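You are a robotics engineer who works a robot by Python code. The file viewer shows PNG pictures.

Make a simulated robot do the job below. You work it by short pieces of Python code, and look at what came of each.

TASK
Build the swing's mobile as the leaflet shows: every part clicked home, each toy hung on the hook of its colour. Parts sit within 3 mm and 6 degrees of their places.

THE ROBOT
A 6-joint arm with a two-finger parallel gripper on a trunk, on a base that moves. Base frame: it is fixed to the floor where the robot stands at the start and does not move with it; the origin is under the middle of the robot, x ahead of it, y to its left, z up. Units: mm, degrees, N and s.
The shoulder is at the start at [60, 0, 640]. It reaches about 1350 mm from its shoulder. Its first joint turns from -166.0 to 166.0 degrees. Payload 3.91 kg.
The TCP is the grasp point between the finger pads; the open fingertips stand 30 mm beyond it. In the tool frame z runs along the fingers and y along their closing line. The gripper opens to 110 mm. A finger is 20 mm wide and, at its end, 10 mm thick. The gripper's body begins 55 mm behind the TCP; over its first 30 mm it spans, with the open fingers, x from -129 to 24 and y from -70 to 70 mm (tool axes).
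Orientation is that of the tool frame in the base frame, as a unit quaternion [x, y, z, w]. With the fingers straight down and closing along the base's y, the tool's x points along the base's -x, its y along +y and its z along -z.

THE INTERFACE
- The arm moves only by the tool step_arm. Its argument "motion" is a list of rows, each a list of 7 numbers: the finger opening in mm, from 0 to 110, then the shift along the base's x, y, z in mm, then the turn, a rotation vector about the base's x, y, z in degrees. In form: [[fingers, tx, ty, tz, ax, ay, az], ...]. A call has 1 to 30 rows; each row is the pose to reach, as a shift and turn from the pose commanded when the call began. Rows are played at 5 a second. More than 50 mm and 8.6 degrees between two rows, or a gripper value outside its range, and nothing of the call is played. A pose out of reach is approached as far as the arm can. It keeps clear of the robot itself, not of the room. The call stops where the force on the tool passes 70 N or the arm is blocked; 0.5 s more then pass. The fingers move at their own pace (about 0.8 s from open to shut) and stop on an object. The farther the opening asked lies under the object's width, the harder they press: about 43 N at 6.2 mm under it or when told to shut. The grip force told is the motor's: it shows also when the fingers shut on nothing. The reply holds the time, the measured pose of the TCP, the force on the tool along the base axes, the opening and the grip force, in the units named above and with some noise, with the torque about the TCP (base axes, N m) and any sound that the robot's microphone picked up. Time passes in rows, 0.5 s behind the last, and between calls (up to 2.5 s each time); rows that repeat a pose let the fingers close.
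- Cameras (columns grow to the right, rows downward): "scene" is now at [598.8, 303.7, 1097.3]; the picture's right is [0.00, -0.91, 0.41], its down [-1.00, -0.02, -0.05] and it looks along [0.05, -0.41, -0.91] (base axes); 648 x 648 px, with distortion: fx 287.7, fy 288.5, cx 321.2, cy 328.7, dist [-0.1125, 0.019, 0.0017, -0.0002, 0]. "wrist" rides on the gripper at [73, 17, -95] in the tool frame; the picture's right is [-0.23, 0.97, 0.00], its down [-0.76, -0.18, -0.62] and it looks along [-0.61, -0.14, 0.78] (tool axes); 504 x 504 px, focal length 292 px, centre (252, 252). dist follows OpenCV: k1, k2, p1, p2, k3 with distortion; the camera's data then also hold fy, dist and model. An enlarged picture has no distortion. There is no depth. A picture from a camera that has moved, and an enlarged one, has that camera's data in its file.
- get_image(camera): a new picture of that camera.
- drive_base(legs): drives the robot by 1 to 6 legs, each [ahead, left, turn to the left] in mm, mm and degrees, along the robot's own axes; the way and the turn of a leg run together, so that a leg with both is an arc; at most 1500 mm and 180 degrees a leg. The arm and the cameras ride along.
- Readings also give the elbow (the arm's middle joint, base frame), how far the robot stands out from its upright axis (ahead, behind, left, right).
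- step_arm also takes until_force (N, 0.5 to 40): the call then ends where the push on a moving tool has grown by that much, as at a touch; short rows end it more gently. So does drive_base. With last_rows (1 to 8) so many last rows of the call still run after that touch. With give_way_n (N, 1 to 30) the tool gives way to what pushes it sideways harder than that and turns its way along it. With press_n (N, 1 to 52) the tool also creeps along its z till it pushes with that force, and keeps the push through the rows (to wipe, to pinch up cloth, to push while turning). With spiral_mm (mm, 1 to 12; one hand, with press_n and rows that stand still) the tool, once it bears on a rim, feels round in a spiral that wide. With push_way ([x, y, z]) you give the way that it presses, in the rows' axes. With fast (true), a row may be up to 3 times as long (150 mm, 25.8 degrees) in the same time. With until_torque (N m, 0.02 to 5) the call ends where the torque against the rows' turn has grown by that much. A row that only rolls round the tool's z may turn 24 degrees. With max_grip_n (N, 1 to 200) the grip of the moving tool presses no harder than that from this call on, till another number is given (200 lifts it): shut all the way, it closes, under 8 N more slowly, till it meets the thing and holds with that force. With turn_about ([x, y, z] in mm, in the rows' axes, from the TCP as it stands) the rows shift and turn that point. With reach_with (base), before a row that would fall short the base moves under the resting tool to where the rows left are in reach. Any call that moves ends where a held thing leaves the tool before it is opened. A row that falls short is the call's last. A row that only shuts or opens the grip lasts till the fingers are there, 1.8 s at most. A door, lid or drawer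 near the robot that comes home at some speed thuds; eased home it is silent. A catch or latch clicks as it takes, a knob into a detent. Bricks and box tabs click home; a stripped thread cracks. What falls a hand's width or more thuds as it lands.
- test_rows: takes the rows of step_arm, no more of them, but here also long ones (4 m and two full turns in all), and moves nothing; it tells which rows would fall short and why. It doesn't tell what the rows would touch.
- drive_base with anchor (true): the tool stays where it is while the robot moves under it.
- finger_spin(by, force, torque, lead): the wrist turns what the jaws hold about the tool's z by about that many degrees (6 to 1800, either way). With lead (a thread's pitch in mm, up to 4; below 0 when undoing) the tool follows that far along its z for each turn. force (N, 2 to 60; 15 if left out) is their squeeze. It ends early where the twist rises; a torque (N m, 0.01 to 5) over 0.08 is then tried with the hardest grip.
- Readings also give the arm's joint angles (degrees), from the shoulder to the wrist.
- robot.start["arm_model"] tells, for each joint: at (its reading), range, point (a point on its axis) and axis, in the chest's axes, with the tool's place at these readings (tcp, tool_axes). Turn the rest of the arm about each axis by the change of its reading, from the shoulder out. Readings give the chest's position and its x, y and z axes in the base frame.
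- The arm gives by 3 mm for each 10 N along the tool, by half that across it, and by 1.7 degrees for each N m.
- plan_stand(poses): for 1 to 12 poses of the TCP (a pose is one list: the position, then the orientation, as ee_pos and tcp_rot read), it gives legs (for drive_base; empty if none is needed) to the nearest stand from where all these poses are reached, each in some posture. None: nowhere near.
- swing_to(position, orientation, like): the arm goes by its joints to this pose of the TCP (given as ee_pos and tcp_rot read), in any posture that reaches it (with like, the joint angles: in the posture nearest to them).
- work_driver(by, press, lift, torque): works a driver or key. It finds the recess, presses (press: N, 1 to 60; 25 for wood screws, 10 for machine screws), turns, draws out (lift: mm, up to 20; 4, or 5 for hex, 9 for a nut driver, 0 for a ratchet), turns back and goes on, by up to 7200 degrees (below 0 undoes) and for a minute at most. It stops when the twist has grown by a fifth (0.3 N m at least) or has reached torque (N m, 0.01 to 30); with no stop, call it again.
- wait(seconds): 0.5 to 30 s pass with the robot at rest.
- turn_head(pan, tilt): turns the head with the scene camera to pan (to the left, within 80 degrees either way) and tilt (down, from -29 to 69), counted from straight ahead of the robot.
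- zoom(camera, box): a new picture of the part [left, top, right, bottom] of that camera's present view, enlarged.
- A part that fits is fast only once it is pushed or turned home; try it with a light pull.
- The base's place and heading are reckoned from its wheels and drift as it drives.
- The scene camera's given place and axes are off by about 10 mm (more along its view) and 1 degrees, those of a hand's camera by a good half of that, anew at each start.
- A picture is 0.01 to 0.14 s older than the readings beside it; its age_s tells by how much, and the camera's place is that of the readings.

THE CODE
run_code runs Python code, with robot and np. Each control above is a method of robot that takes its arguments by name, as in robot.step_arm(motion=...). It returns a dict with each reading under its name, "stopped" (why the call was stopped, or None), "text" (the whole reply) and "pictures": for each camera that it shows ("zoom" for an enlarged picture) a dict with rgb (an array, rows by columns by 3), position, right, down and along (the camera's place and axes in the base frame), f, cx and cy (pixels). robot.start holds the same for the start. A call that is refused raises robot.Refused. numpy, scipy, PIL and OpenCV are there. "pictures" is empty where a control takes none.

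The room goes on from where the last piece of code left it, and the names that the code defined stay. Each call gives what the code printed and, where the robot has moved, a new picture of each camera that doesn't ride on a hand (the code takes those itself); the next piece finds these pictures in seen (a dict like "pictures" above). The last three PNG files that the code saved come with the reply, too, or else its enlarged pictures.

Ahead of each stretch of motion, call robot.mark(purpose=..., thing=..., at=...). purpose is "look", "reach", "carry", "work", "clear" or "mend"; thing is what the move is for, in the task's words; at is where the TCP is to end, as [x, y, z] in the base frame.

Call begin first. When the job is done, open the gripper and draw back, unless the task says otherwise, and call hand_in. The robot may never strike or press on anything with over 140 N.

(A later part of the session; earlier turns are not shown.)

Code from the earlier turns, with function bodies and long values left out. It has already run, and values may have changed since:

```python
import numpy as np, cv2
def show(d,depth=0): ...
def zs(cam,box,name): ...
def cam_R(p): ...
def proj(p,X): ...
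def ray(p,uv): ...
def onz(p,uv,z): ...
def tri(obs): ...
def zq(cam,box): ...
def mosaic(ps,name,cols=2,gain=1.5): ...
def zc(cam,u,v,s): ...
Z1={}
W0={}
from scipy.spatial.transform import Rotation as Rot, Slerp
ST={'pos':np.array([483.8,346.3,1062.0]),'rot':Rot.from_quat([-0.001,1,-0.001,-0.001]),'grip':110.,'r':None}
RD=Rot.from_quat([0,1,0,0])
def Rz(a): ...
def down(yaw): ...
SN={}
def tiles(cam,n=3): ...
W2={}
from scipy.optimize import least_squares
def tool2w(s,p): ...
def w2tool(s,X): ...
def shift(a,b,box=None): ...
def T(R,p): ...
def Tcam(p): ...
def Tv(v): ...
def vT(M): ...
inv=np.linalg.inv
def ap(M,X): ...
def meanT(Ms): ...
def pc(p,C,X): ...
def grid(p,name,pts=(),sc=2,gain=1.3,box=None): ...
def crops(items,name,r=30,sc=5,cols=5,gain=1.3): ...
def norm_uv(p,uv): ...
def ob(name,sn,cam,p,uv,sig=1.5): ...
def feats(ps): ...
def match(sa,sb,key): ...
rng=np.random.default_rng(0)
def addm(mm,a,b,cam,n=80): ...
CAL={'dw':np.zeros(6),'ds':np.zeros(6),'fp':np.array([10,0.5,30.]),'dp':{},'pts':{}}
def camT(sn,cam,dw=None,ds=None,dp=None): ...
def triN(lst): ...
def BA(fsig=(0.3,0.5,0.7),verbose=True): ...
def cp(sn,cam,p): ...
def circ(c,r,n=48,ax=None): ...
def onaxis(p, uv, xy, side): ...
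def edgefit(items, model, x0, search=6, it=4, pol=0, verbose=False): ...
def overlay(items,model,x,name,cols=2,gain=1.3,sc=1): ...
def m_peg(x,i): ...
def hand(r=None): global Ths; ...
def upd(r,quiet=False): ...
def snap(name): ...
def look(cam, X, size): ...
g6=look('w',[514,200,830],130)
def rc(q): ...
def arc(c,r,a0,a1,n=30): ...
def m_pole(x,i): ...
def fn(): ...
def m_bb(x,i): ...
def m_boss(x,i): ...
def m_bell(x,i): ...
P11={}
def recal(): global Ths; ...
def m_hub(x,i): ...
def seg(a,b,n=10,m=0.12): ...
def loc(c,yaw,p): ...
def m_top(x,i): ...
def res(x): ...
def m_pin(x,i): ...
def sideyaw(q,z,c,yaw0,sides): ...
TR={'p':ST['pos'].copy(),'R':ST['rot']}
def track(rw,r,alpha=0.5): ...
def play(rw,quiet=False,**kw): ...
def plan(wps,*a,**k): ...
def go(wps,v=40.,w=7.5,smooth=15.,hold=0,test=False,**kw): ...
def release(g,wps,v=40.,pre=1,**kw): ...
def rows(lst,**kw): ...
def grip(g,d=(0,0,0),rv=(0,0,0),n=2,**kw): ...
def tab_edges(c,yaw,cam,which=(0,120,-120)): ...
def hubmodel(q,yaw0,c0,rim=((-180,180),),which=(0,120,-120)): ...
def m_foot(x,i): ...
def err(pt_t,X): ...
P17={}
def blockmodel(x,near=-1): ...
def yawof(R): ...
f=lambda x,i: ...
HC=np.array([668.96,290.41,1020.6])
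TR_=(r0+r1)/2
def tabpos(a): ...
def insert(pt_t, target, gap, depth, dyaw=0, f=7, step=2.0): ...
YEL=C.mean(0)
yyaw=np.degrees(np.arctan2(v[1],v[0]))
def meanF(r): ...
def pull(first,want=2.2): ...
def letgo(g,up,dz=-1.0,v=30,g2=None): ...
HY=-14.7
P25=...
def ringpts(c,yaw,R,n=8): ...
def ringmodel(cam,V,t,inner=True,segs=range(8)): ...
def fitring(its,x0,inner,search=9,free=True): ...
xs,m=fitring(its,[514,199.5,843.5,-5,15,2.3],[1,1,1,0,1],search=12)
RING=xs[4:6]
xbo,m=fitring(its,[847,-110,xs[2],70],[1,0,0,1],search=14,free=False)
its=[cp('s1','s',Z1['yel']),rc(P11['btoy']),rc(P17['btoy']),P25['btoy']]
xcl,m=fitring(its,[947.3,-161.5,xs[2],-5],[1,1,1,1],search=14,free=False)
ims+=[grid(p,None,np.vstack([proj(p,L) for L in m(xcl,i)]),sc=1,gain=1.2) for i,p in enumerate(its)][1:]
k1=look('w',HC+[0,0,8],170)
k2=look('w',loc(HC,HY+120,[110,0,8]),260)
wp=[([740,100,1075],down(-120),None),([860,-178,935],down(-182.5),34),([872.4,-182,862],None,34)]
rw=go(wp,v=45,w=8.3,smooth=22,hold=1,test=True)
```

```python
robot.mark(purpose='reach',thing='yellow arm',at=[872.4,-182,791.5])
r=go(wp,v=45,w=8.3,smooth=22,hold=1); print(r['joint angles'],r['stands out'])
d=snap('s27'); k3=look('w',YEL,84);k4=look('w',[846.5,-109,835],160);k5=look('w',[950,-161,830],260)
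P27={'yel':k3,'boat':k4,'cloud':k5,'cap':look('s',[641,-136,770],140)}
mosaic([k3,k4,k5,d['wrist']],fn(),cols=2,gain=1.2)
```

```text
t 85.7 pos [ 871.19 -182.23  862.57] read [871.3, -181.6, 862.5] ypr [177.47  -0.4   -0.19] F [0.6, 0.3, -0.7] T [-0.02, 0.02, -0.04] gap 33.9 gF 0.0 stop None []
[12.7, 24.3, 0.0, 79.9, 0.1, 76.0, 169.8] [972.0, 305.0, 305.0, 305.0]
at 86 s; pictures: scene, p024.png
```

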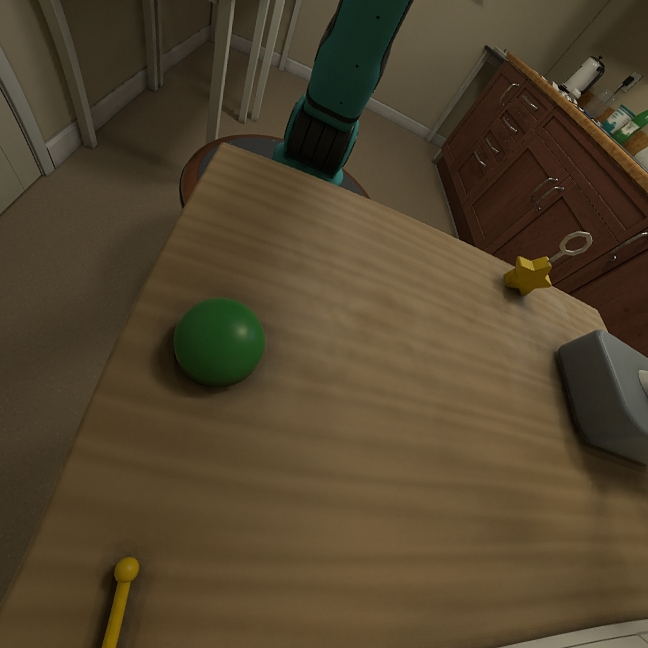

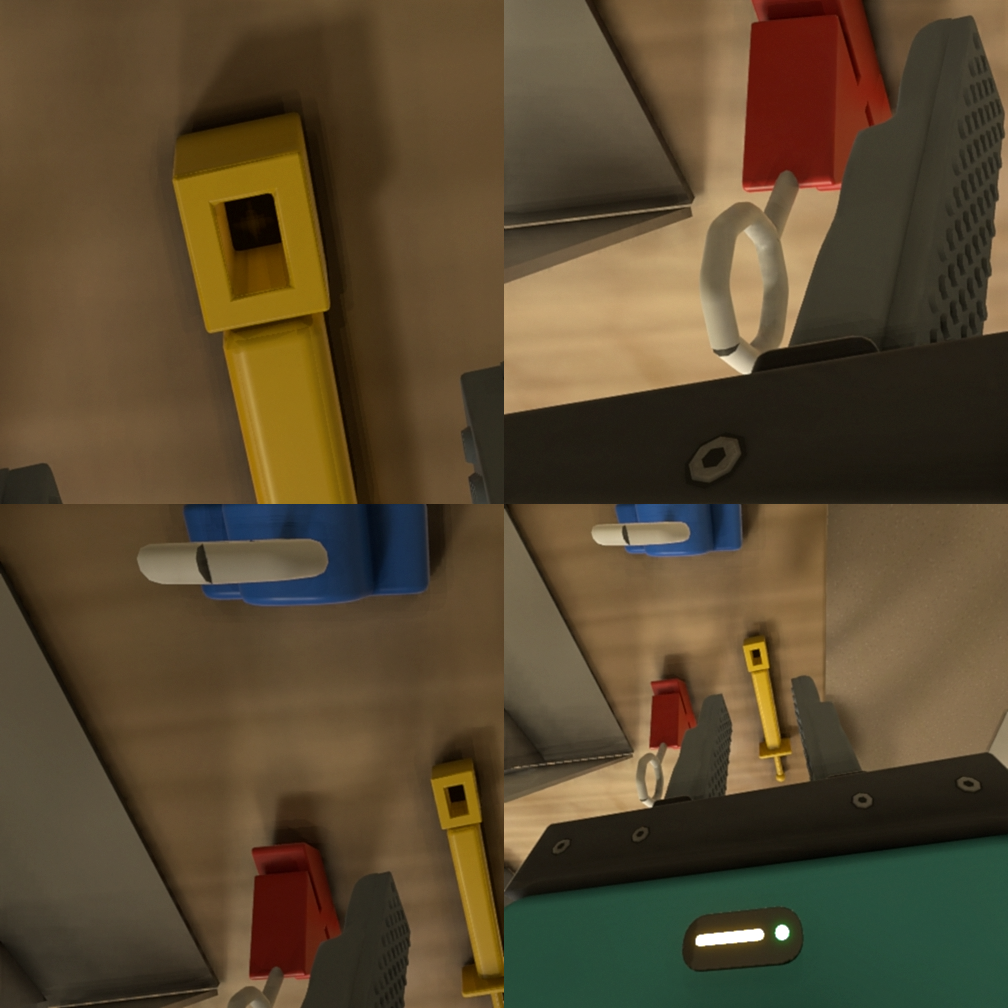

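```python
C=np.array([onz(k3,uv,772.75) for uv in [(174,180),(303,150),(329,311),(208,332)]]); c=C.mean(0); print(c,Rz(yyaw).inv().apply(C-c).round(2))
C2=np.array([onz(k3,uv,772.75) for uv in [(212,203),(277,193),(293,287),(231,297)]]); print(C2.mean(0))
kb=look('w',CAL['pts']['yelball'],84)
x,m=fitring([k4],[*xbo[:3],79.3],[0],search=8,free=False)
def m1(x,i): return ringmodel(np.array(k4['position']),ringpts([x[0],x[1],843.2],x[2],RING[0]),RING[1],False)
xb2=edgefit([k4],m1,[xbo[0],xbo[1],79.3],search=9,it=5)
def m2(x,i): return ringmodel(np.array(k5['position']),ringpts([x[0],x[1],843.2],x[2],RING[0]),RING[1],False)
print(onz(k5,(205,58),858.5),onz(k5,(138,58),844),onz(k5,(328,55),846))
print('cloud body',onz(k5,(250,101),758.8+40),onz(k5,(340,99),758.8+40),onz(k5,(200,95),758.8+15),onz(k5,(425,89),758.8+15))
mosaic([grid(k4,None,np.vstack([proj(k4,L) for L in m1(xb2,0)]),sc=1,gain=1.1),kb],fn(),gain=1)
```

```text
[ 873.032 -181.146  772.75 ] [[-8.82 -7.19  0.  ]
 [-9.27  7.24  0.  ]
 [ 9.15  7.06  0.  ]
 [ 8.94 -7.12  0.  ]]
[ 873.012 -181.105  772.75 ]
fit [ 846.56 -110.19  844.93   79.68] sd [0.16 0.15 0.19 0.12] med 0.25 n 44
fit [ 845.34 -109.02   80.15] sd [0.03 0.03 0.08] med 0.19 n 45
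[ 950.152 -161.818  858.5  ] [ 954.018 -145.669  844.   ] [ 945.724 -177.804  846.   ]
cloud body [ 943.12  -147.338  798.8  ] [ 937.662 -168.811  798.8  ] [ 947.945 -126.777  773.8  ] [ 932.595 -188.078  773.8  ]
at 86 s; pictures: p025.png
```

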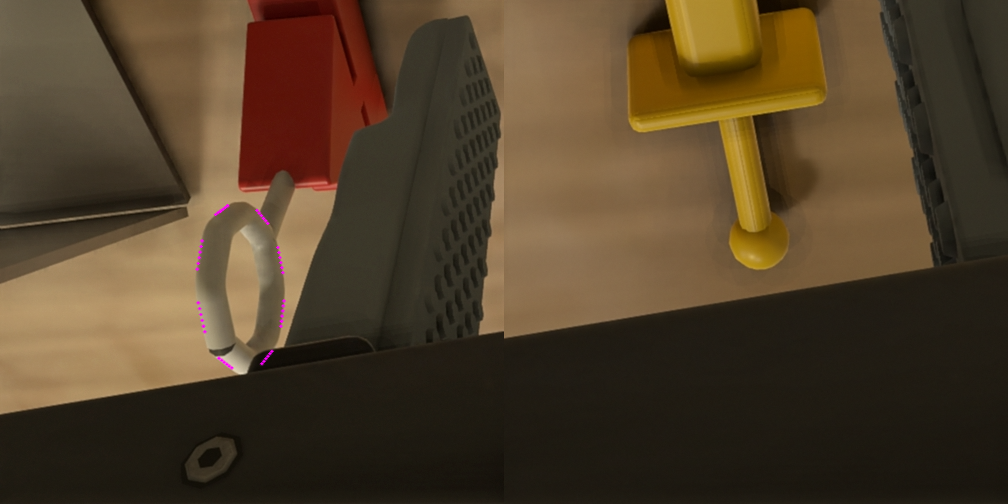

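```python
YEL=np.array([873.0,-181.1,772.75]); b=onz(kb,(255,244),766.5); v=b-YEL; yyaw=np.degrees(np.arctan2(v[1],v[0])); print(b,yyaw)
r=go([([YEL[0],YEL[1]-1.3,791.2],down(-183.2),28)],v=20,hold=1)
e=np.r_[YEL[:2]+[0,-0.3],791.3]-ST['pos']; print(e)
r=grip(0,np.clip(e,-2,2)*0.7)
d=snap('s28'); k1=look('w',YEL,100); k2=look('w',[846.5,-109,810],250)
mosaic([k1,d['wrist']],fn(),cols=2,gain=1.2)
```

```text
[ 753.92  -172.489  766.5  ] 175.86401759967373
t 87.5 pos [ 871.82 -182.67  792.39] read [871.6, -182.4, 792.8] ypr [176.48  -0.19   0.05] F [-0.3, 0.0, -0.1] T [0.01, 0.02, 0.02] gap 28.5 gF 0.0 stop None []
[ 1.181  1.266 -1.091]
t 88.2 pos [ 872.71 -181.4   791.95] read [872.1, -180.2, 792.8] ypr [176.48  -0.3   -0.  ] F [-0.8, -0.1, 0.6] T [0.02, 0.04, 0.02] gap 13.7 gF 43.0 stop None []
at 88 s; pictures: scene, p026.png
```

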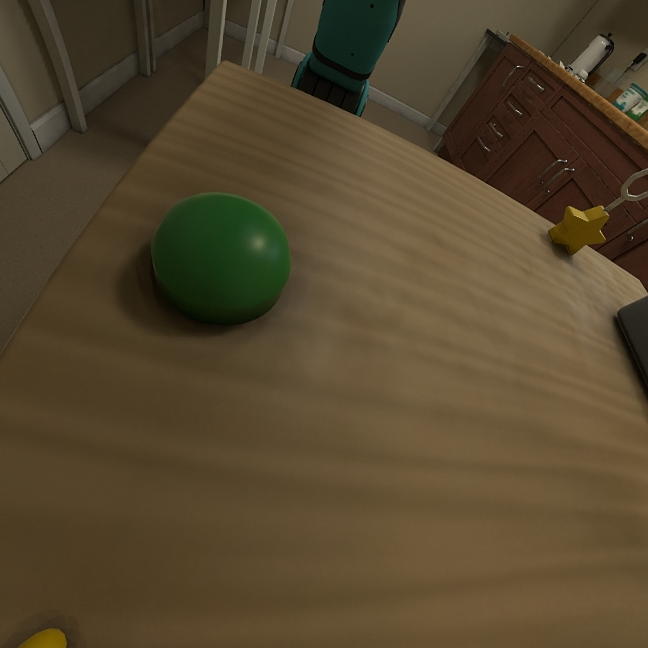

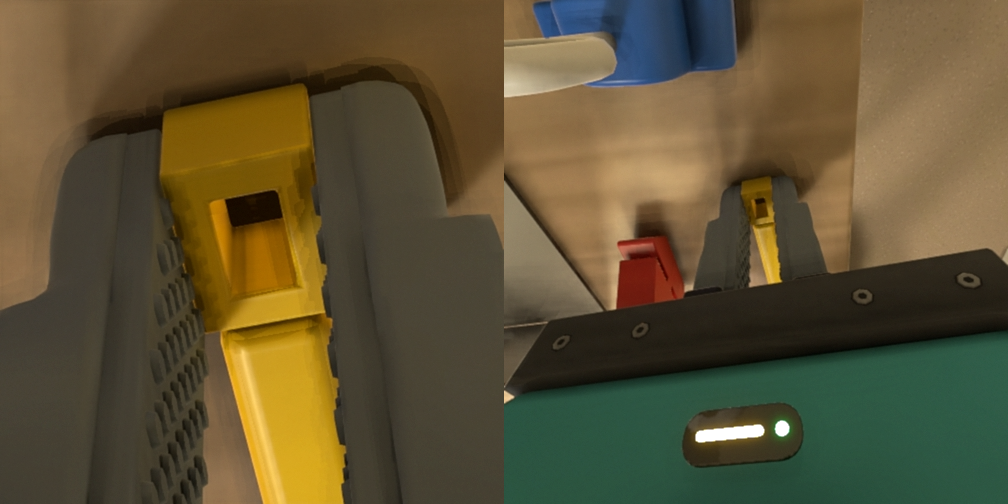

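```python
Hi=inv(d['H'])
C=np.array([ap(Hi,onz(k1,uv,772.75)) for uv in [(209,201),(277,190),(298,288),(232,297)]]); print(C.round(2),C.mean(0))
sock_t=np.array([C.mean(0)[0],0.0,C.mean(0)[2]+14])
Rt=down(HY); tp=tabpos(0)-Rt.apply(sock_t); print(tp)
p0=ST['pos']
wp=[([p0[0],p0[1]-1,915],None,None),([790,-60,1030],down(-125),None),([715,170,tp[2]+44],down(-45),None),(tp+[0,0,42],Rt,None),(tp+[0,0,19],None,None)]
rw=go(wp,v=42,w=8.3,smooth=14,hold=1,test=True)
robot.mark(purpose='carry',thing='yellow arm',at=tp.round(1).tolist())
r=go(wp,v=42,w=8.3,smooth=14,hold=1)
d=snap('s29'); k1=look('w',HC+[0,0,8],170)
m=lambda x,i:[arc(x,28.89,115,215)]
x1b=edgefit([k1],lambda x,i:m([*x,1020.5],i),HC[:2],search=6,it=5)
mosaic([grid(k1,None,proj(k1,m([*x1b,1020.5],0)[0]),sc=1,gain=1.1)],fn(),cols=1,gain=1)
print(err(sock_t,tabpos(0)))
```

```text
[[ 6.75 -3.09 19.16]
 [ 6.44  3.42 19.16]
 [-4.66  3.24 19.22]
 [-4.21 -3.35 19.22]] [ 1.082  0.053 19.191]
[ 688.364  285.319 1053.791]
28 every row is in reach
t 94.7 pos [ 689.68  285.96 1071.89] read [689.8, 285.9, 1072.9] ypr [-14.61   0.43   0.05] F [-0.3, -0.2, 0.3] T [0.03, 0.02, -0.02] gap 13.6 gF 43.0 stop None []
fit [669.42 290.35] sd [0.03 0.05] med 0.37 n 30
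[ -1.085  -0.732 -18.107]
at 95 s; pictures: scene, p027.png
```

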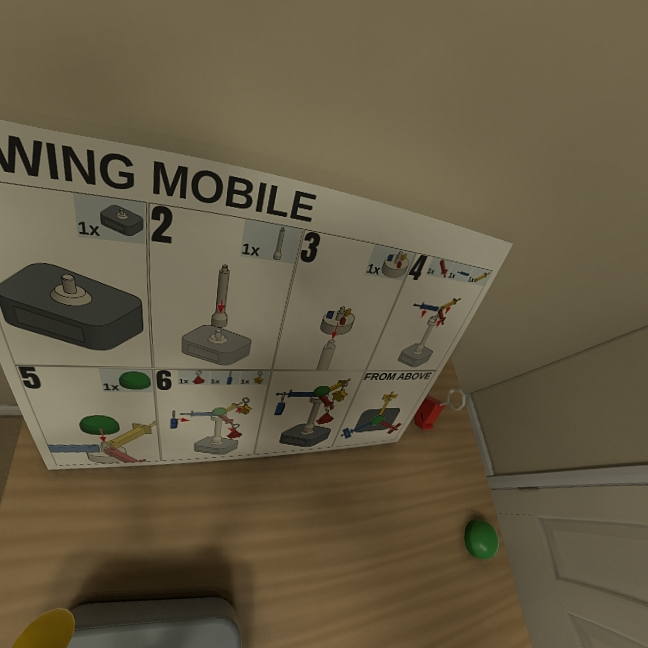

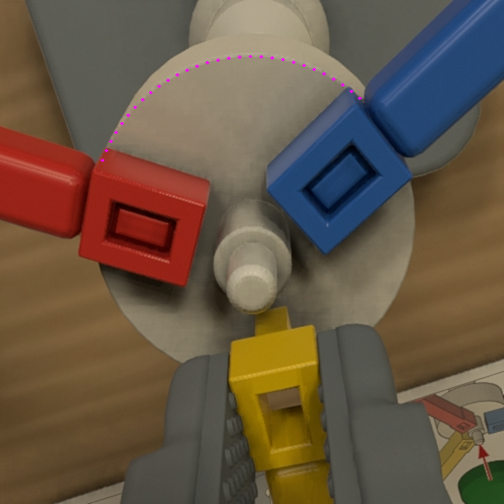

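```python
tgt=loc([669.3,290.37,1020.6],HY,[TR_,0,0])
r=insert(sock_t,tgt,11.7,7,dyaw=-0.1,f=13)
if 'snap' in r['text']:
    robot.mark(purpose='work',thing='yellow arm',at=ST['pos'].round(1).tolist())
    F=meanF(r)[2]; r=pull(min(max((F+2.6)*0.36,0.6),7))
```

```text
e [ -0.745  -0.772 -18.107]
t 95.5 pos [ 688.11  285.06 1068.62] read [686.8, 285.4, 1069.4] ypr [-14.61   0.41   0.04] F [0.2, -1.0, 0.4] T [-0.01, -0.02, 0.0] gap 13.6 gF 42.9 stop None []
e [  0.821   0.144 -14.836]
t 98.6 pos [ 689.39  285.12 1053.49] read [689.1, 284.0, 1052.6] ypr [-14.63   0.05   0.17] F [-2.1, 1.5, 1.2] T [0.05, 0.02, 0.02] gap 13.6 gF 43.0 stop stopped in row 11: the force on the tool changed by as much as was asked; the commanded pose now lies on the row's line, as far along as the tool got ['heard: snap', "stopped in row 11: the force on the tool changed by as much as was asked; the commanded pose now lies on the row's line, as far along as the tool got"]
e [-0.684  0.056  0.299]
t 99.5 pos [ 688.89  285.05 1053.55] read [688.6, 284.0, 1052.6] ypr [-14.64  -0.05   0.19] F [-1.3, 2.1, -3.8] T [0.1, -0.06, -0.05] gap 13.6 gF 43.0 stop None ['mean force: [-2.09, 2.19, -3.18]']
pull [-2.09  2.19 -3.18] rose 0.05605939825272799
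at 100 s; pictures: scene
```

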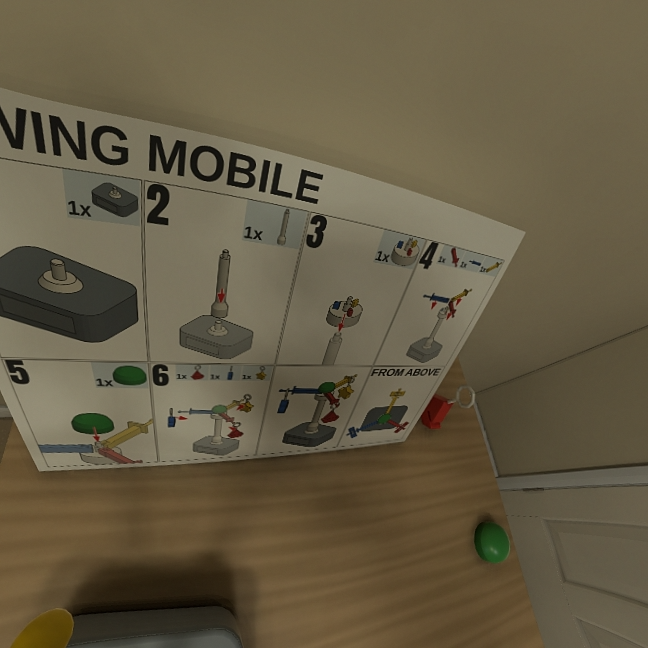

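```python
its=[cp('s1','s',Z1['cap']),rc(P11['cap']),rc(P17['cap']),rc(P27['cap']),rc(P25['cap'])]
def m_cap(x,i):
    v=np.array(its[i]['position'])[:2]-x[:2]; a=np.degrees(np.arctan2(v[1],v[0]))
    if i==1: return [circ([x[0],x[1],x[3]],x[2])[:]]
    return [arc([x[0],x[1],758.8],x[2],a-75,a+75,40)]
xc=edgefit(its,m_cap,[641,-136,26,769],search=14,it=6)
ims=[grid(p,None,np.vstack([proj(p,L) for L in m_cap(xc,i)]),sc=1,gain=1.6) for i,p in enumerate(its)]
CAP=np.array([xc[0],xc[1],758.8])
robot.mark(purpose='clear',thing='yellow arm',at=[689,285,1099])
r=letgo(26,45,g2=36)
d=snap('s30'); k1=look('w',HC+[0,0,8],170); P30={'hub':k1,'full':d['wrist'],'yball':look('s',loc(HC,HY,[135,0,8]),160)}
robot.mark(purpose='reach',thing='cap',at=[CAP[0],CAP[1],791])
r=go([([680,170,1095],None,55),([CAP[0],CAP[1],910],down(-17),74),([CAP[0],CAP[1],845],None,74)],v=45,smooth=22,hold=1)
d=snap('s31'); k2=look('w',CAP+[0,0,10],150)
mosaic([cv2.resize(i,(400,400),interpolation=cv2.INTER_AREA) for i in ims+[grid(k,None,sc=1,gain=1.2) for k in (k1,k2,P30['yball'])]],fn(),cols=4,gain=1)
```

```text
fit [ 643.74 -142.25   25.67  773.89] sd [0.04 0.07 0.06 0.44] med 0.71 n 184
t 102.0 pos [ 690.02  285.15 1098.33] read [690.0, 283.8, 1098.0] ypr [-14.64   0.05  -0.15] F [-0.3, 0.4, 0.4] T [0.02, 0.01, -0.01] gap 38.6 gF 0.0 stop None []
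t 106.2 pos [ 642.77 -143.69  845.24] read [642.1, -143.5, 844.6] ypr [-17.03   0.38   0.39] F [-0.2, 0.2, -0.6] T [-0.01, 0.0, 0.0] gap 73.7 gF 0.0 stop None []
at 106 s; pictures: scene, p028.png
```

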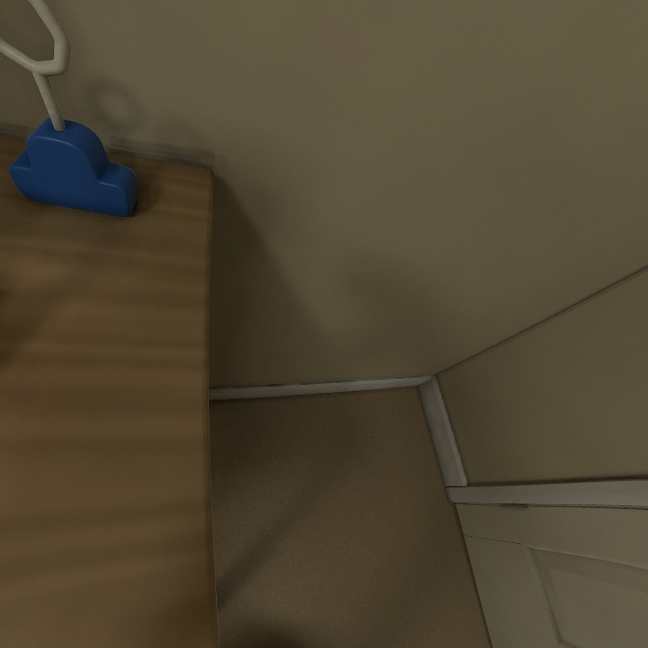

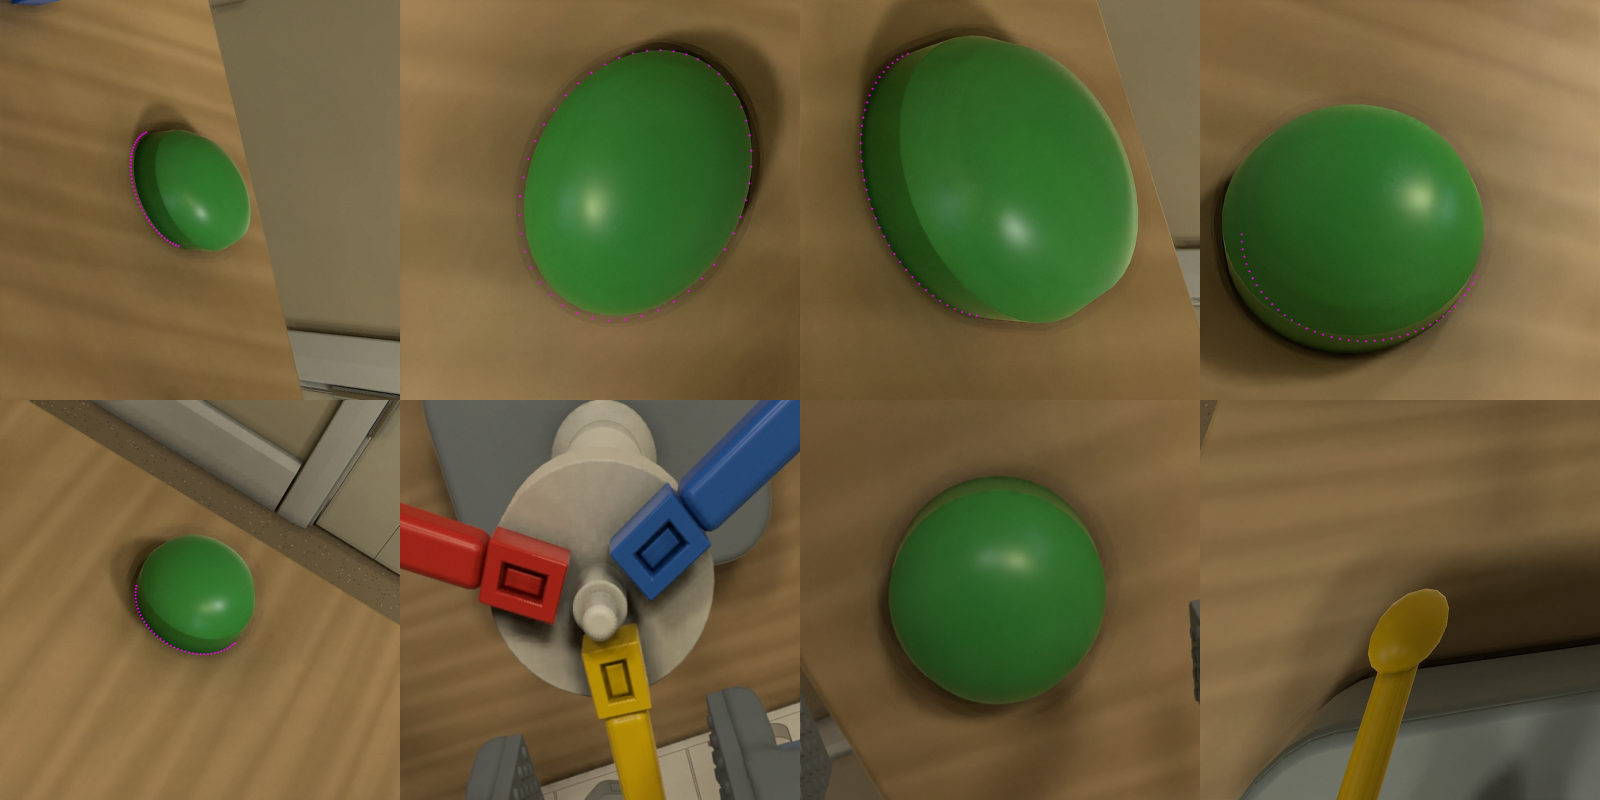

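```python
from scipy.spatial import ConvexHull
def green_outline(p):
    a=cv2.GaussianBlur(p['rgb'].astype(np.float32),(0,0),0.8); m=((a[...,1]-a[...,0])>0.0*a[...,1]+1.0).astype(np.uint8)
    m=cv2.morphologyEx(m,cv2.MORPH_OPEN,np.ones((3,3),np.uint8))
    cs,_=cv2.findContours(m,cv2.RETR_EXTERNAL,cv2.CHAIN_APPROX_NONE); c=max(cs,key=cv2.contourArea)[:,0].astype(float)
    return c[::max(len(c)//120,1)]
def hulldist(uv,pts):
    h=ConvexHull(uv); return (pts@h.equations[:,:2].T+h.equations[:,2]).max(1)+0.5
def capcloud(c,pr): 
    R,h1,r2,h2,r3,h3,h4=pr
    return np.vstack([circ(c+np.array([0,0,z]),r,64) for r,z in ((R,0),(R,h1),(r2,h2),(r3,h3),(0.1,h4))])
cits=its+[k2]; outs=[green_outline(p) for p in cits]
def res(x): return np.concatenate([hulldist(proj(p,capcloud(np.array([x[7+2*i],x[8+2*i],758.8]),x[:7])),o) for i,(p,o) in enumerate(zip(cits,outs))])
s=least_squares(res,[25,10,21,20,11,27,28]+[643.7,-142]*len(cits),loss='cauchy'); print(s.x[:7],s.x[7:].reshape(-1,2),np.median(np.abs(s.fun)))
CPR=s.x[:7]
mosaic([grid(k2,None,outs[-1],sc=1,gain=1.3),grid(cits[3],None,outs[3],sc=1,gain=1.3),grid(cits[2],None,outs[2],sc=1,gain=1.3)],fn(),cols=3,gain=1)
```

```text
[25.822 12.26  21.79  21.154 10.639 25.644 33.231] [[ 642.797 -144.313]
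 [ 643.85  -142.971]
 [ 643.635 -142.359]
 [ 646.364 -144.762]
 [ 644.084 -142.085]
 [ 643.573 -142.991]] 0.39131355573842086
at 106 s; pictures: p029.png
```

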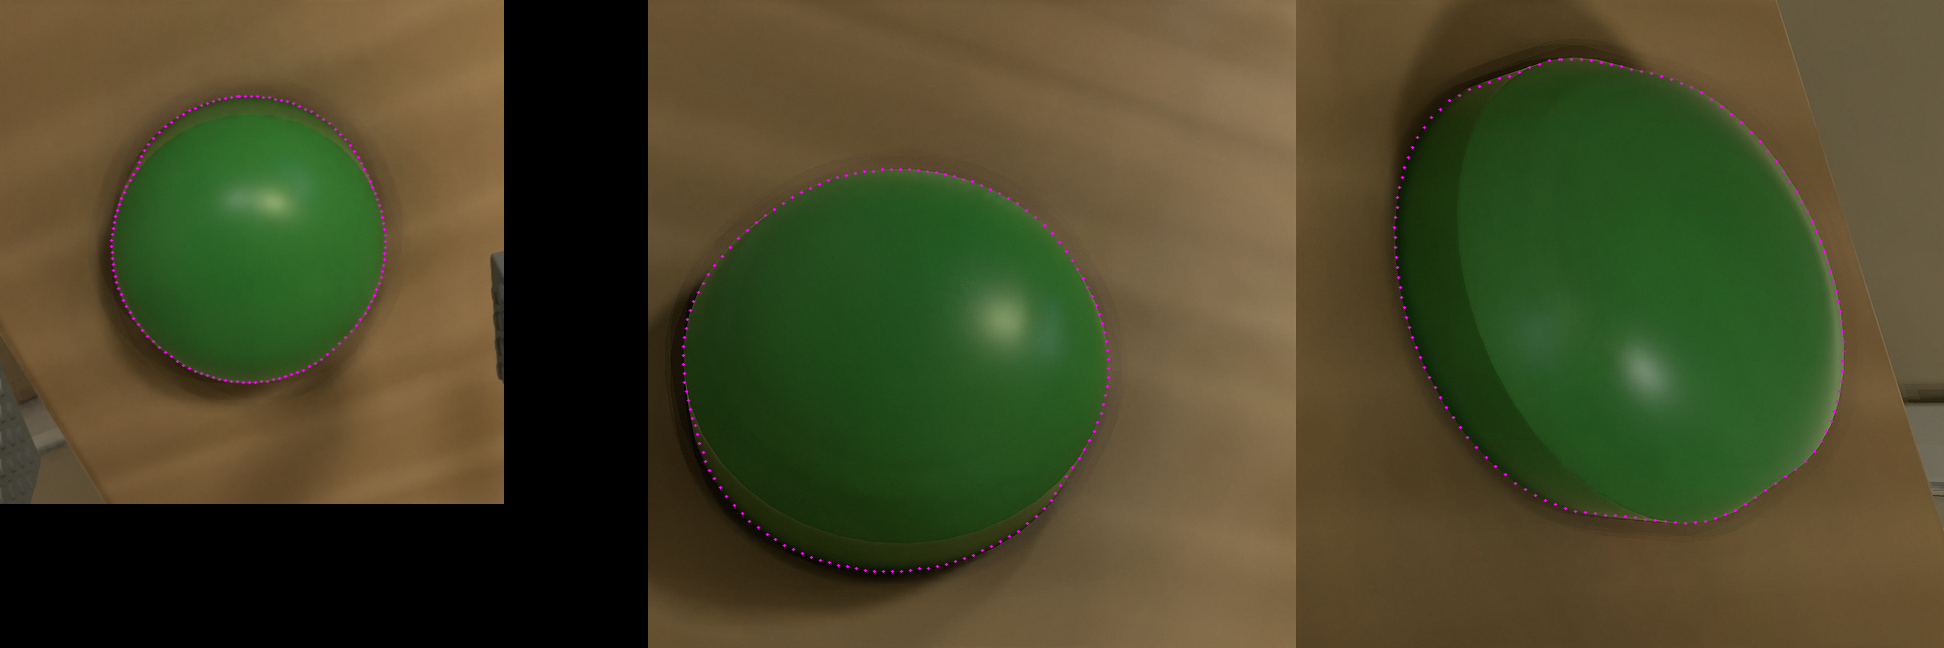

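```python
CAP=np.array([643.6,-143.0,758.8])
r=go([([CAP[0],CAP[1],791.2],down(-17),66)],v=22,hold=1)
e=np.r_[CAP[:2],791.2]-ST['pos']; print(e)
r=grip(35,np.clip(e,-2,2)*0.7)
d=snap('s32'); k1=look('w',CAP+[0,0,12],170)
def fitcap(p,c0,free_z=False):
    o=green_outline(p); cam=np.array(p['position'])
    # drop the outline where the fingers hide it
    Hi=inv(SN[p['sn']]['H']); keep=[abs(ap(Hi,onz(p,u,c0[2]+10))[1])<21 for u in o]; o=o[np.array(keep)]
    s=least_squares(lambda x:hulldist(proj(p,capcloud(np.array([x[0],x[1],c0[2]]),CPR)),o),c0[:2],loss='cauchy'); print(s.x,np.median(np.abs(s.fun)),len(o)); return np.r_[s.x,c0[2]],o
c,o=fitcap(k1,CAP); cap_t=ap(inv(d['H']),c); print(cap_t)
mosaic([grid(k1,None,o,sc=1,gain=1.3)],fn(),cols=1,gain=1)
```

```text
t 107.6 pos [ 643.67 -142.59  791.48] read [644.2, -142.3, 791.3] ypr [-17.     0.11   0.  ] F [-0.5, -0.4, -0.8] T [0.02, -0.01, 0.01] gap 66.4 gF 0.1 stop None []
[-0.074 -0.412 -0.279]
t 108.3 pos [ 643.53 -142.67  792.13] read [642.6, -143.4, 793.1] ypr [-17.     0.16   0.02] F [0.2, 0.3, 0.0] T [-0.02, -0.02, 0.02] gap 50.3 gF 42.6 stop None []
[ 643.71  -142.551] 0.4168139065807708 44
[-0.238  0.153 33.333]
at 108 s; pictures: scene, p030.png
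```

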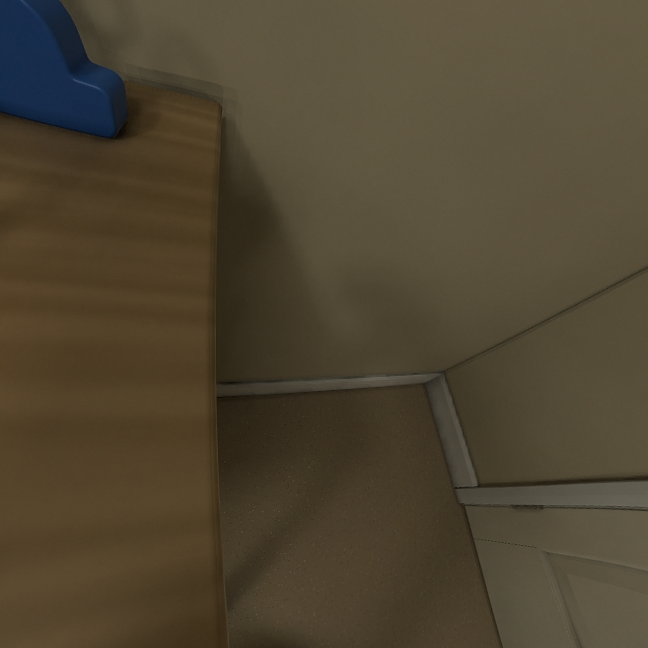

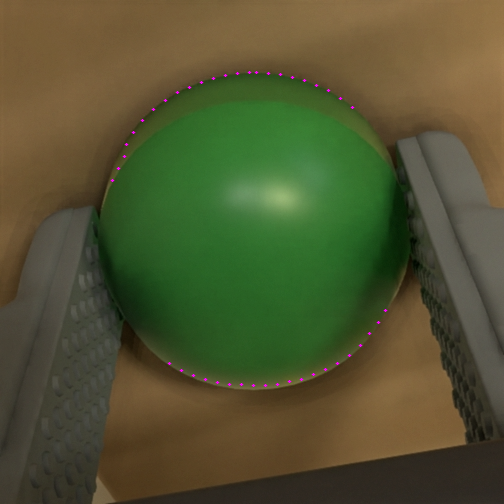

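```python
cap_t=np.array([-0.24,0.05,33.33])
q=P30['hub']
def m_pin(x,i): return [arc([x[0],x[1],1034.7],6.46,70,260),arc([x[0],x[1],1045.2],3.98,-90,70),arc([x[0],x[1],1020.55],28.89,130,200),arc([x[0],x[1],1020.55],28.89,10,70)]
xp=edgefit([q],m_pin,[669.2,290.35],search=6)
PIN=np.array([xp[0],xp[1],1034.7]); Rt=down(-17); tp=PIN-Rt.apply(cap_t); print(tp)
robot.mark(purpose='carry',thing='cap',at=tp.round(1).tolist())
r=go([([644,-140,875],None,None),([660,160,tp[2]+44],Rt,None),(tp+[0,0,42],Rt,None),(tp+[0,0,19],None,None)],v=42,smooth=16,hold=1)
d=snap('s33'); c0=ap(d['H'],cap_t); k1=look('w',c0+[0,0,5],200)
c,o=fitcap(k1,c0); print(ap(inv(d['H']),c),err(cap_t,PIN))
x1=edgefit([k1],lambda x,i:[arc([x[0],x[1],1020.55],28.89,128,205)],[669.2,290.35],search=6)
mosaic([grid(k1,None,np.vstack([o,proj(k1,arc([*x1,1020.55],28.89,128,205))]),sc=1,gain=1.2)],fn(),cols=1,gain=1)
```

```text
fit [669.01 290.3 ] sd [0.03 0.03] med 0.51 n 120
[ 668.764  290.326 1068.03 ]
t 113.4 pos [ 669.73  290.56 1086.64] read [670.3, 290.1, 1086.1] ypr [-17.     0.15  -0.07] F [-0.9, 0.6, -1.4] T [0.01, 0.0, 0.03] gap 50.3 gF 42.9 stop None []
[669.944 290.785] 0.9438133600156107 31
[-0.228  0.317 33.33 ] [ -0.87   -0.223 -18.606]
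fit [669.16 290.22] sd [0.02 0.04] med 0.23 n 30
at 113 s; pictures: scene, p031.png
```

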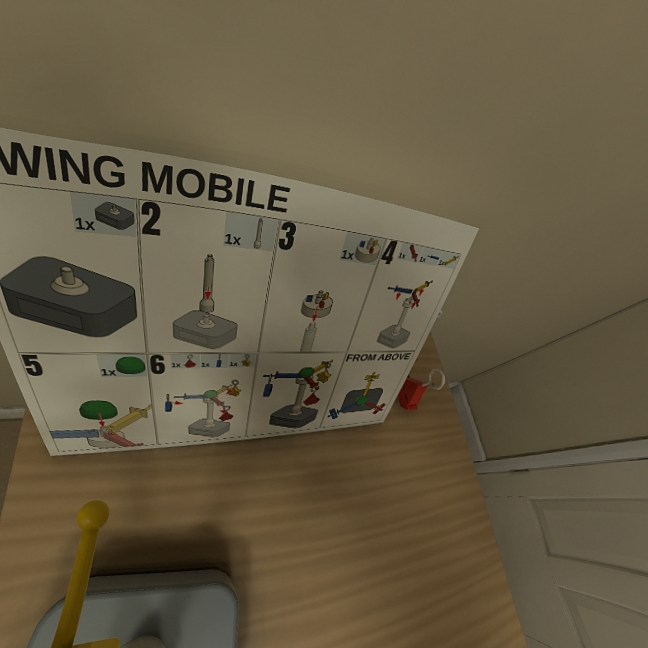

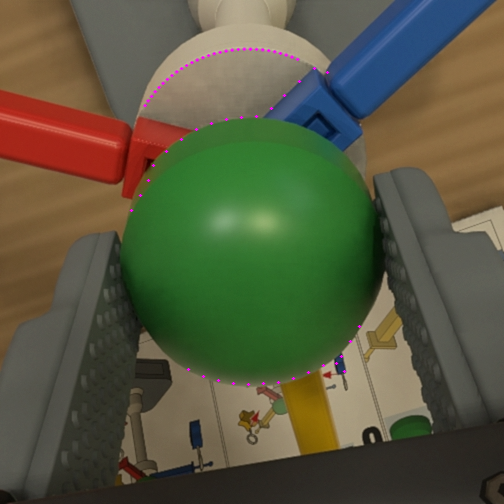

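```python
PIN=np.array([669.1,290.25,1034.7])
r=insert(cap_t,PIN,11,7,f=13)
if 'snap' in r['text']:
    robot.mark(purpose='work',thing='cap',at=ST['pos'].round(1).tolist())
    F=meanF(r)[2]; r=pull(min(max((F+2.4)*0.34,0.6),7))
```

```text
e [ -0.777  -0.277 -18.606]
t 114.4 pos [ 667.6   289.55 1081.19] read [668.0, 289.5, 1080.2] ypr [-17.     0.17  -0.08] F [-0.5, 0.0, -1.2] T [0.0, 0.0, -0.01] gap 50.3 gF 43.2 stop None []
e [  1.362   0.741 -13.155]
t 117.4 pos [ 669.24  290.55 1068.05] read [669.6, 291.3, 1068.2] ypr [-17.     0.23  -0.09] F [-2.0, 0.2, 2.0] T [0.01, 0.03, -0.01] gap 50.3 gF 43.3 stop stopped in row 11: the force on the tool changed by as much as was asked; the commanded pose now lies on the row's line, as far along as the tool got ['heard: snap', "stopped in row 11: the force on the tool changed by as much as was asked; the commanded pose now lies on the row's line, as far along as the tool got"]
e [-0.241 -0.267 -0.017]
t 118.3 pos [ 669.17  290.71 1068.11] read [669.4, 291.4, 1068.2] ypr [-17.     0.18  -0.13] F [-1.5, -0.9, -4.3] T [-0.02, -0.02, -0.01] gap 50.3 gF 42.8 stop None ['mean force: [-1.14, -1.13, -3.26]']
pull [-1.14 -1.13 -3.26] rose 0.06512202081557916
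at 118 s; pictures: scene
```

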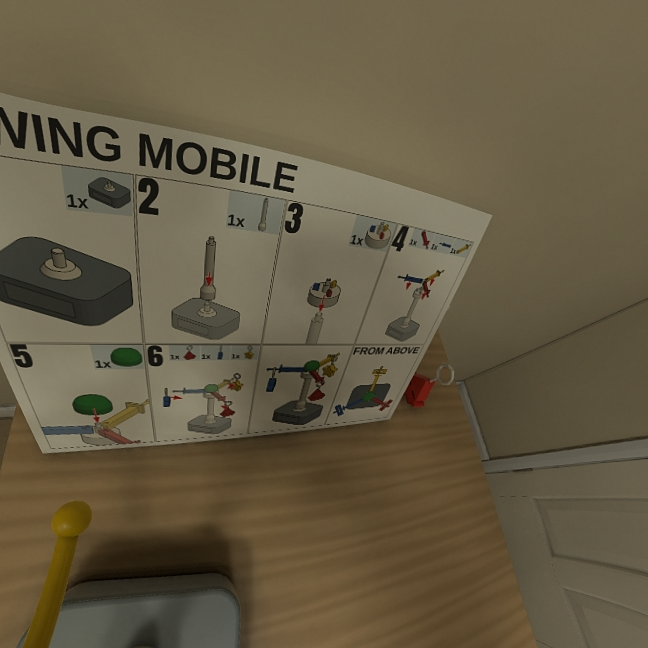

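```python
q=rc(P17['blue']); mosaic([q],fn(),cols=1,gain=1.8)
B0=np.array([733.8,-73.4,758.75])
def lp(x,y,z): return loc(B0,91.9,[x,y,z])
def m_arm(x,i):
    cam=np.array(q['position']); L=[]
    A,B=lp(88,0,7.3),lp(112,0,7.3); n=np.cross(B-A,A-cam); n/=np.linalg.norm(n)
    L+=[seg(A+n*x[0],B+n*x[0]),seg(A-n*x[0],B-n*x[0])]
    return L
for a in (70,75,80,85,90,100,110,119): print(a,proj(q,lp(a,0,7.3)).round(0),proj(q,lp(a,0,21)).round(0))
# leaflet corners with the fitted cameras
s1c=cp('s1','s',SN['s1']['scene']); s2c=cp('s2','s',SN['s2']['scene']); s14c=cp('s14','s',SN['s14']['scene'])
print('TR',tri([(s1c,(549,207)),(s2c,(606,169)),(s14c,(493,200))]))
print('BR',onz(s1c,(441,369),759),'BL',onz(s1c,(193,293),759))
print('TL',tri([(s1c,(257,42)),(cp('s8','s',SN['s8']['scene']),(90,-60))]) if False else '')
```

```text
70 [305. 335.] [303. 302.]
75 [282. 334.] [278. 300.]
80 [258. 333.] [252. 298.]
85 [234. 331.] [225. 296.]
90 [209. 330.] [197. 294.]
100 [155. 327.] [138. 289.]
110 [ 99. 324.] [ 75. 284.]
119 [ 44. 321.] [ 15. 280.]
TR (array([ 960.957,  -68.493, 1022.938]), [0.42, 0.5, 0.41])
BR [815.075 -60.571 759.   ] BL [869.345 367.313 759.   ]
TL
at 118 s; pictures: p032.png
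```

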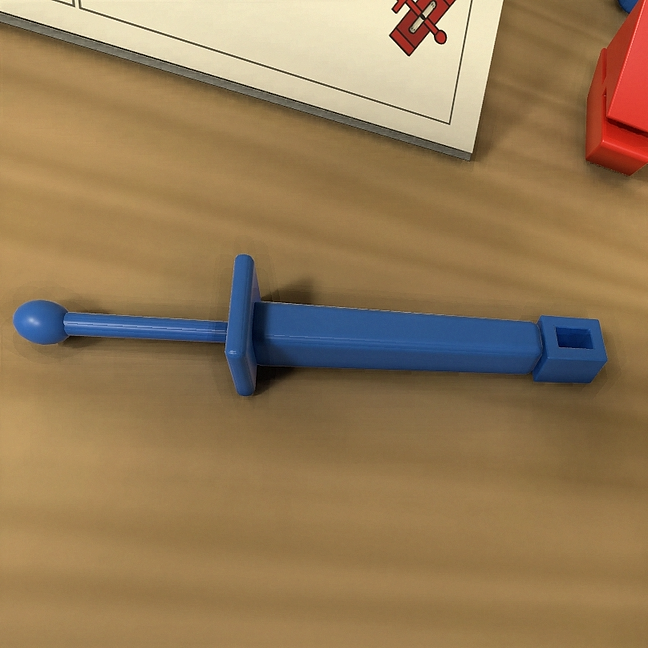

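```python
print(edgefit([q],m_arm,[2.5],search=6))
HC=np.array([669.1,290.25,1020.6]); HY=-14.7; ROD=2.5
def Rx(a): return Rot.from_rotvec([np.radians(a),0,0])
def Ry(a): return Rot.from_rotvec([0,np.radians(a),0])
def boxpts(c,yaw,xs,ys,zs,st=5.):
    g=lambda a:np.linspace(a[0],a[1],max(int((a[1]-a[0])/st)+1,2))
    return loc(c,yaw,np.array(np.meshgrid(g(xs),g(ys),g(zs))).reshape(3,-1).T)
def ball(c,r): 
    v=rng.normal(size=(120,3)); return np.array(c)+r*v/np.linalg.norm(v,axis=1,keepdims=True)
def toypts(c,yaw): return np.vstack([boxpts(c,yaw,(-2.3,2.3),(-16.3,16.3),(-16,16.3),4),boxpts(c,yaw,(-11,11),(-32,32),(-84.5,-45)),boxpts(c,yaw,(-11,11),(-14,14),(-45,-30)),boxpts(c,yaw,(-2,2),(-2,2),(-30,-16))])
OB={}
for n,a in (('yellow',0),('blue',120),('red',-120)):
    OB[n]=np.vstack([boxpts(HC,HY+a,(10,99),(-7,7),(0,14)),boxpts(HC,HY+a,(99,103),(-15,15),(0,22),4),boxpts(HC,HY+a,(103,134),(-2.5,2.5),(4.8,9.8),3),ball(loc(HC,HY+a,[138.4,0,7.3]),4.8)])
OB['pole']=np.vstack([circ([HC[0],HC[1],z],19 if z<866 else 11 if z<998 else 29,16) for z in np.arange(815,1064,6)])
OB['base']=boxpts([HC[0],HC[1],759],HY,(-60,60),(-80,80),(0,55),8)
u=np.linspace(0,1,50); BR_,BL_,TR__=np.array([815,-60.6,759]),np.array([869.3,367.3,759]),np.array([961,-68.5,1023])
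OB['leaflet']=(BR_+u[:,None,None]*(BL_-BR_)+u[None,:,None]*(TR__-BR_)).reshape(-1,3)
OB['wall']=boxpts([989,-243,759],-6.8,(0,0.1),(-300,750),(0,600),12)
OB['table']=boxpts([989,-243,758.8],-6.8,(-560,0),(0,640),(-0.1,0),12)
STAR=np.array([514.03,199.6,843.3]);BOAT=np.array([845.7,-109.0,843.3]);CLOUD=np.array([950.1,-161.5,843.3])
OB['star']=toypts(STAR,-16.8);OB['boat']=toypts(BOAT,79.8);OB['cloud']=toypts(CLOUD,-14.5)
def dbox(P,lo,hi): return np.linalg.norm(np.maximum(np.maximum(np.array(lo)-P,P-np.array(hi)),0),axis=1)
def handdist(P,g,held=None):
    D={'f+':dbox(P,(-10,g/2,-55),(10,g/2+15,30)),'f-':dbox(P,(-10,-g/2-15,-55),(10,-g/2,30)),'body':dbox(P,(-28,-58,-135),(28,58,-55)),
       'wrist':np.linalg.norm(np.c_[np.maximum(np.linalg.norm(P[:,:2],axis=1)-58,0),np.maximum(np.maximum(-260-P[:,2],P[:,2]+130),0)],axis=1),
       'cam':np.maximum(np.linalg.norm(P-[73,13.5,-105],axis=1)-33,0),'bracket':dbox(P,(0,-15,-145),(90,45,-90)),'head':dbox(P,(-165,-75,-185),(-30,50,-42))}
    if held is not None:
        Q=ap(inv(held),P); D['toy']=np.minimum(dbox(Q,(-11,-32,-84.5),(11,32,-30)),dbox(Q,(-2.3,-16.3,-30),(2.3,16.3,16.3)))
    k=min(D,key=lambda k:D[k].min()); return D[k].min(),k
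def clear(rw,skip=(),held=None,start=None):
    p0,R0=start or (TR['p'],TR['R']); best={}; prev=np.r_[rw[0][0],np.zeros(6)]
    for i,row in enumerate(np.array(rw)):
        for s in (0.34,0.67,1):
            x=prev+(row-prev)*s; H=inv(T(Rot.from_rotvec(np.radians(x[4:]))*R0,p0+x[1:4]))
            for n,P in OB.items():
                if n in skip: continue
                dd,k=handdist(ap(H,P),x[0],held)
                if n not in best or dd<best[n][0]: best[n]=(round(float(dd),1),k,i)
        prev=row
    print(len(rw),{n:b for n,b in best.items() if b[0]<60})
RS=Rz(-16.8)*Rx(22.5)*RD; ZR=18.
def at(C,R,back=0.): return np.array(C)-R.apply([0,0,ZR+back])
sv=dict(TR); TR['p']=ST['pos']+[0,0,44]; ST['grip']=64
wpS=[([585,120,1100],Rz(-16.8)*Rx(12)*RD,56),(at(STAR,RS,150)+Rz(-16.8).apply([-10,-35,0]),RS,52),(at(STAR,RS,60),None,50)]
rw,_=plan(wpS+[(at(STAR,RS),None,46)],v=42,smooth=20); clear(rw); 
rw[:,3]+=44; TR.update(sv); ST['grip']=35; print(robot.test_rows(motion=[[64,0,0,44,0,0,0]]+rw.tolist())['text'])
```

```text
fit [2.49] sd [0.13] med 0.75 n 20
[2.49]
15 {'yellow': (46.8, 'f+', 1), 'blue': (46.7, 'f+', 1), 'red': (24.4, 'head', 13), 'pole': (19.4, 'f+', 2), 'table': (58.9, 'f-', 14), 'star': (1.7, 'f+', 14)}
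every row is in reach
at 118 s; pictures: scene
```

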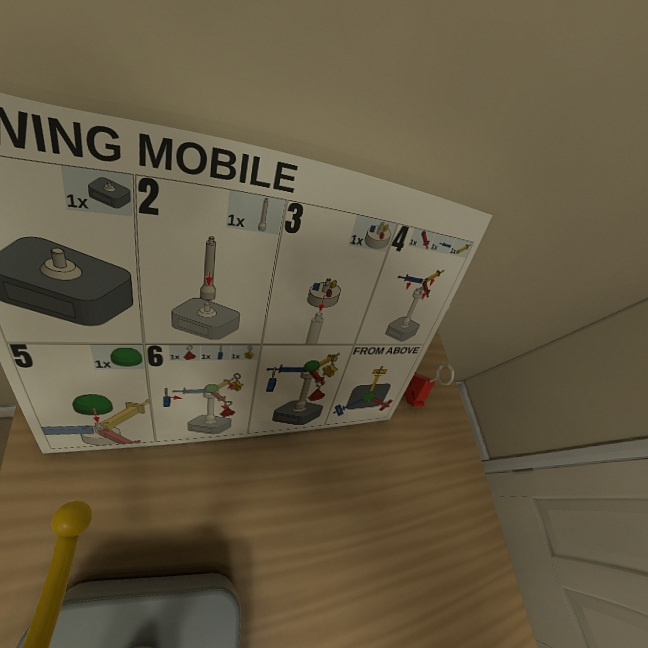

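```python
robot.mark(purpose='clear',thing='cap',at=[669,290,1112])
r=letgo(66,44)
d=snap('s34'); P34={'cap':look('w',HC+[0,0,25],200),'full':d['wrist']}
robot.mark(purpose='reach',thing='yellow star toy',at=at(STAR,RS).round(1).tolist())
rw,_=plan(wpS,v=42,smooth=20,hold=1); clear(rw)
r=play(rw); print(r['joint angles'],r['stands out'])
d=snap('s35'); k1=look('w',STAR,100); k2=look('w',STAR-[0,0,30],200)
def fit1(k,C,yaw,inner=True,search=9):
    m=lambda x,i:ringmodel(np.array(k['position']),ringpts([x[0],x[1],x[2]],x[3],RING[0]),RING[1],inner)
    x=edgefit([k],m,[*C,yaw],search=search,it=6); return x,grid(k,None,np.vstack([proj(k,L) for L in m(x,0)]),sc=1,gain=1.1)
x,im=fit1(k1,STAR,-16.8)
mosaic([P34['cap'],im,k2],fn(),cols=3,gain=1.05)
```

```text
t 121.0 pos [ 669.1   290.32 1113.  ] read [668.7, 290.5, 1113.3] ypr [-17.     0.12  -0.2 ] F [1.1, 0.1, 0.2] T [-0.02, 0.0, 0.01] gap 65.6 gF 0.1 stop None []
14 {'yellow': (46.8, 'f+', 1), 'blue': (46.6, 'f+', 1), 'red': (24.4, 'head', 12), 'pole': (19.5, 'f+', 2), 'star': (31.2, 'f-', 12)}
t 124.5 pos [505.14 169.25 918.01] read [504.8, 168.7, 917.9] ypr [-16.86   0.01  22.82] F [0.8, 0.7, 0.1] T [-0.02, -0.02, 0.03] gap 49.9 gF 0.1 stop None []
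[-12.4, -14.8, 0.0, 121.9, 22.3, 63.0, 20.7] [656.0, 305.0, 305.0, 305.0]
fit [514.75 200.85 843.08 -17.22] sd [0.18 0.1  0.35 0.15] med 0.43 n 86
at 125 s; pictures: scene, p033.png
```

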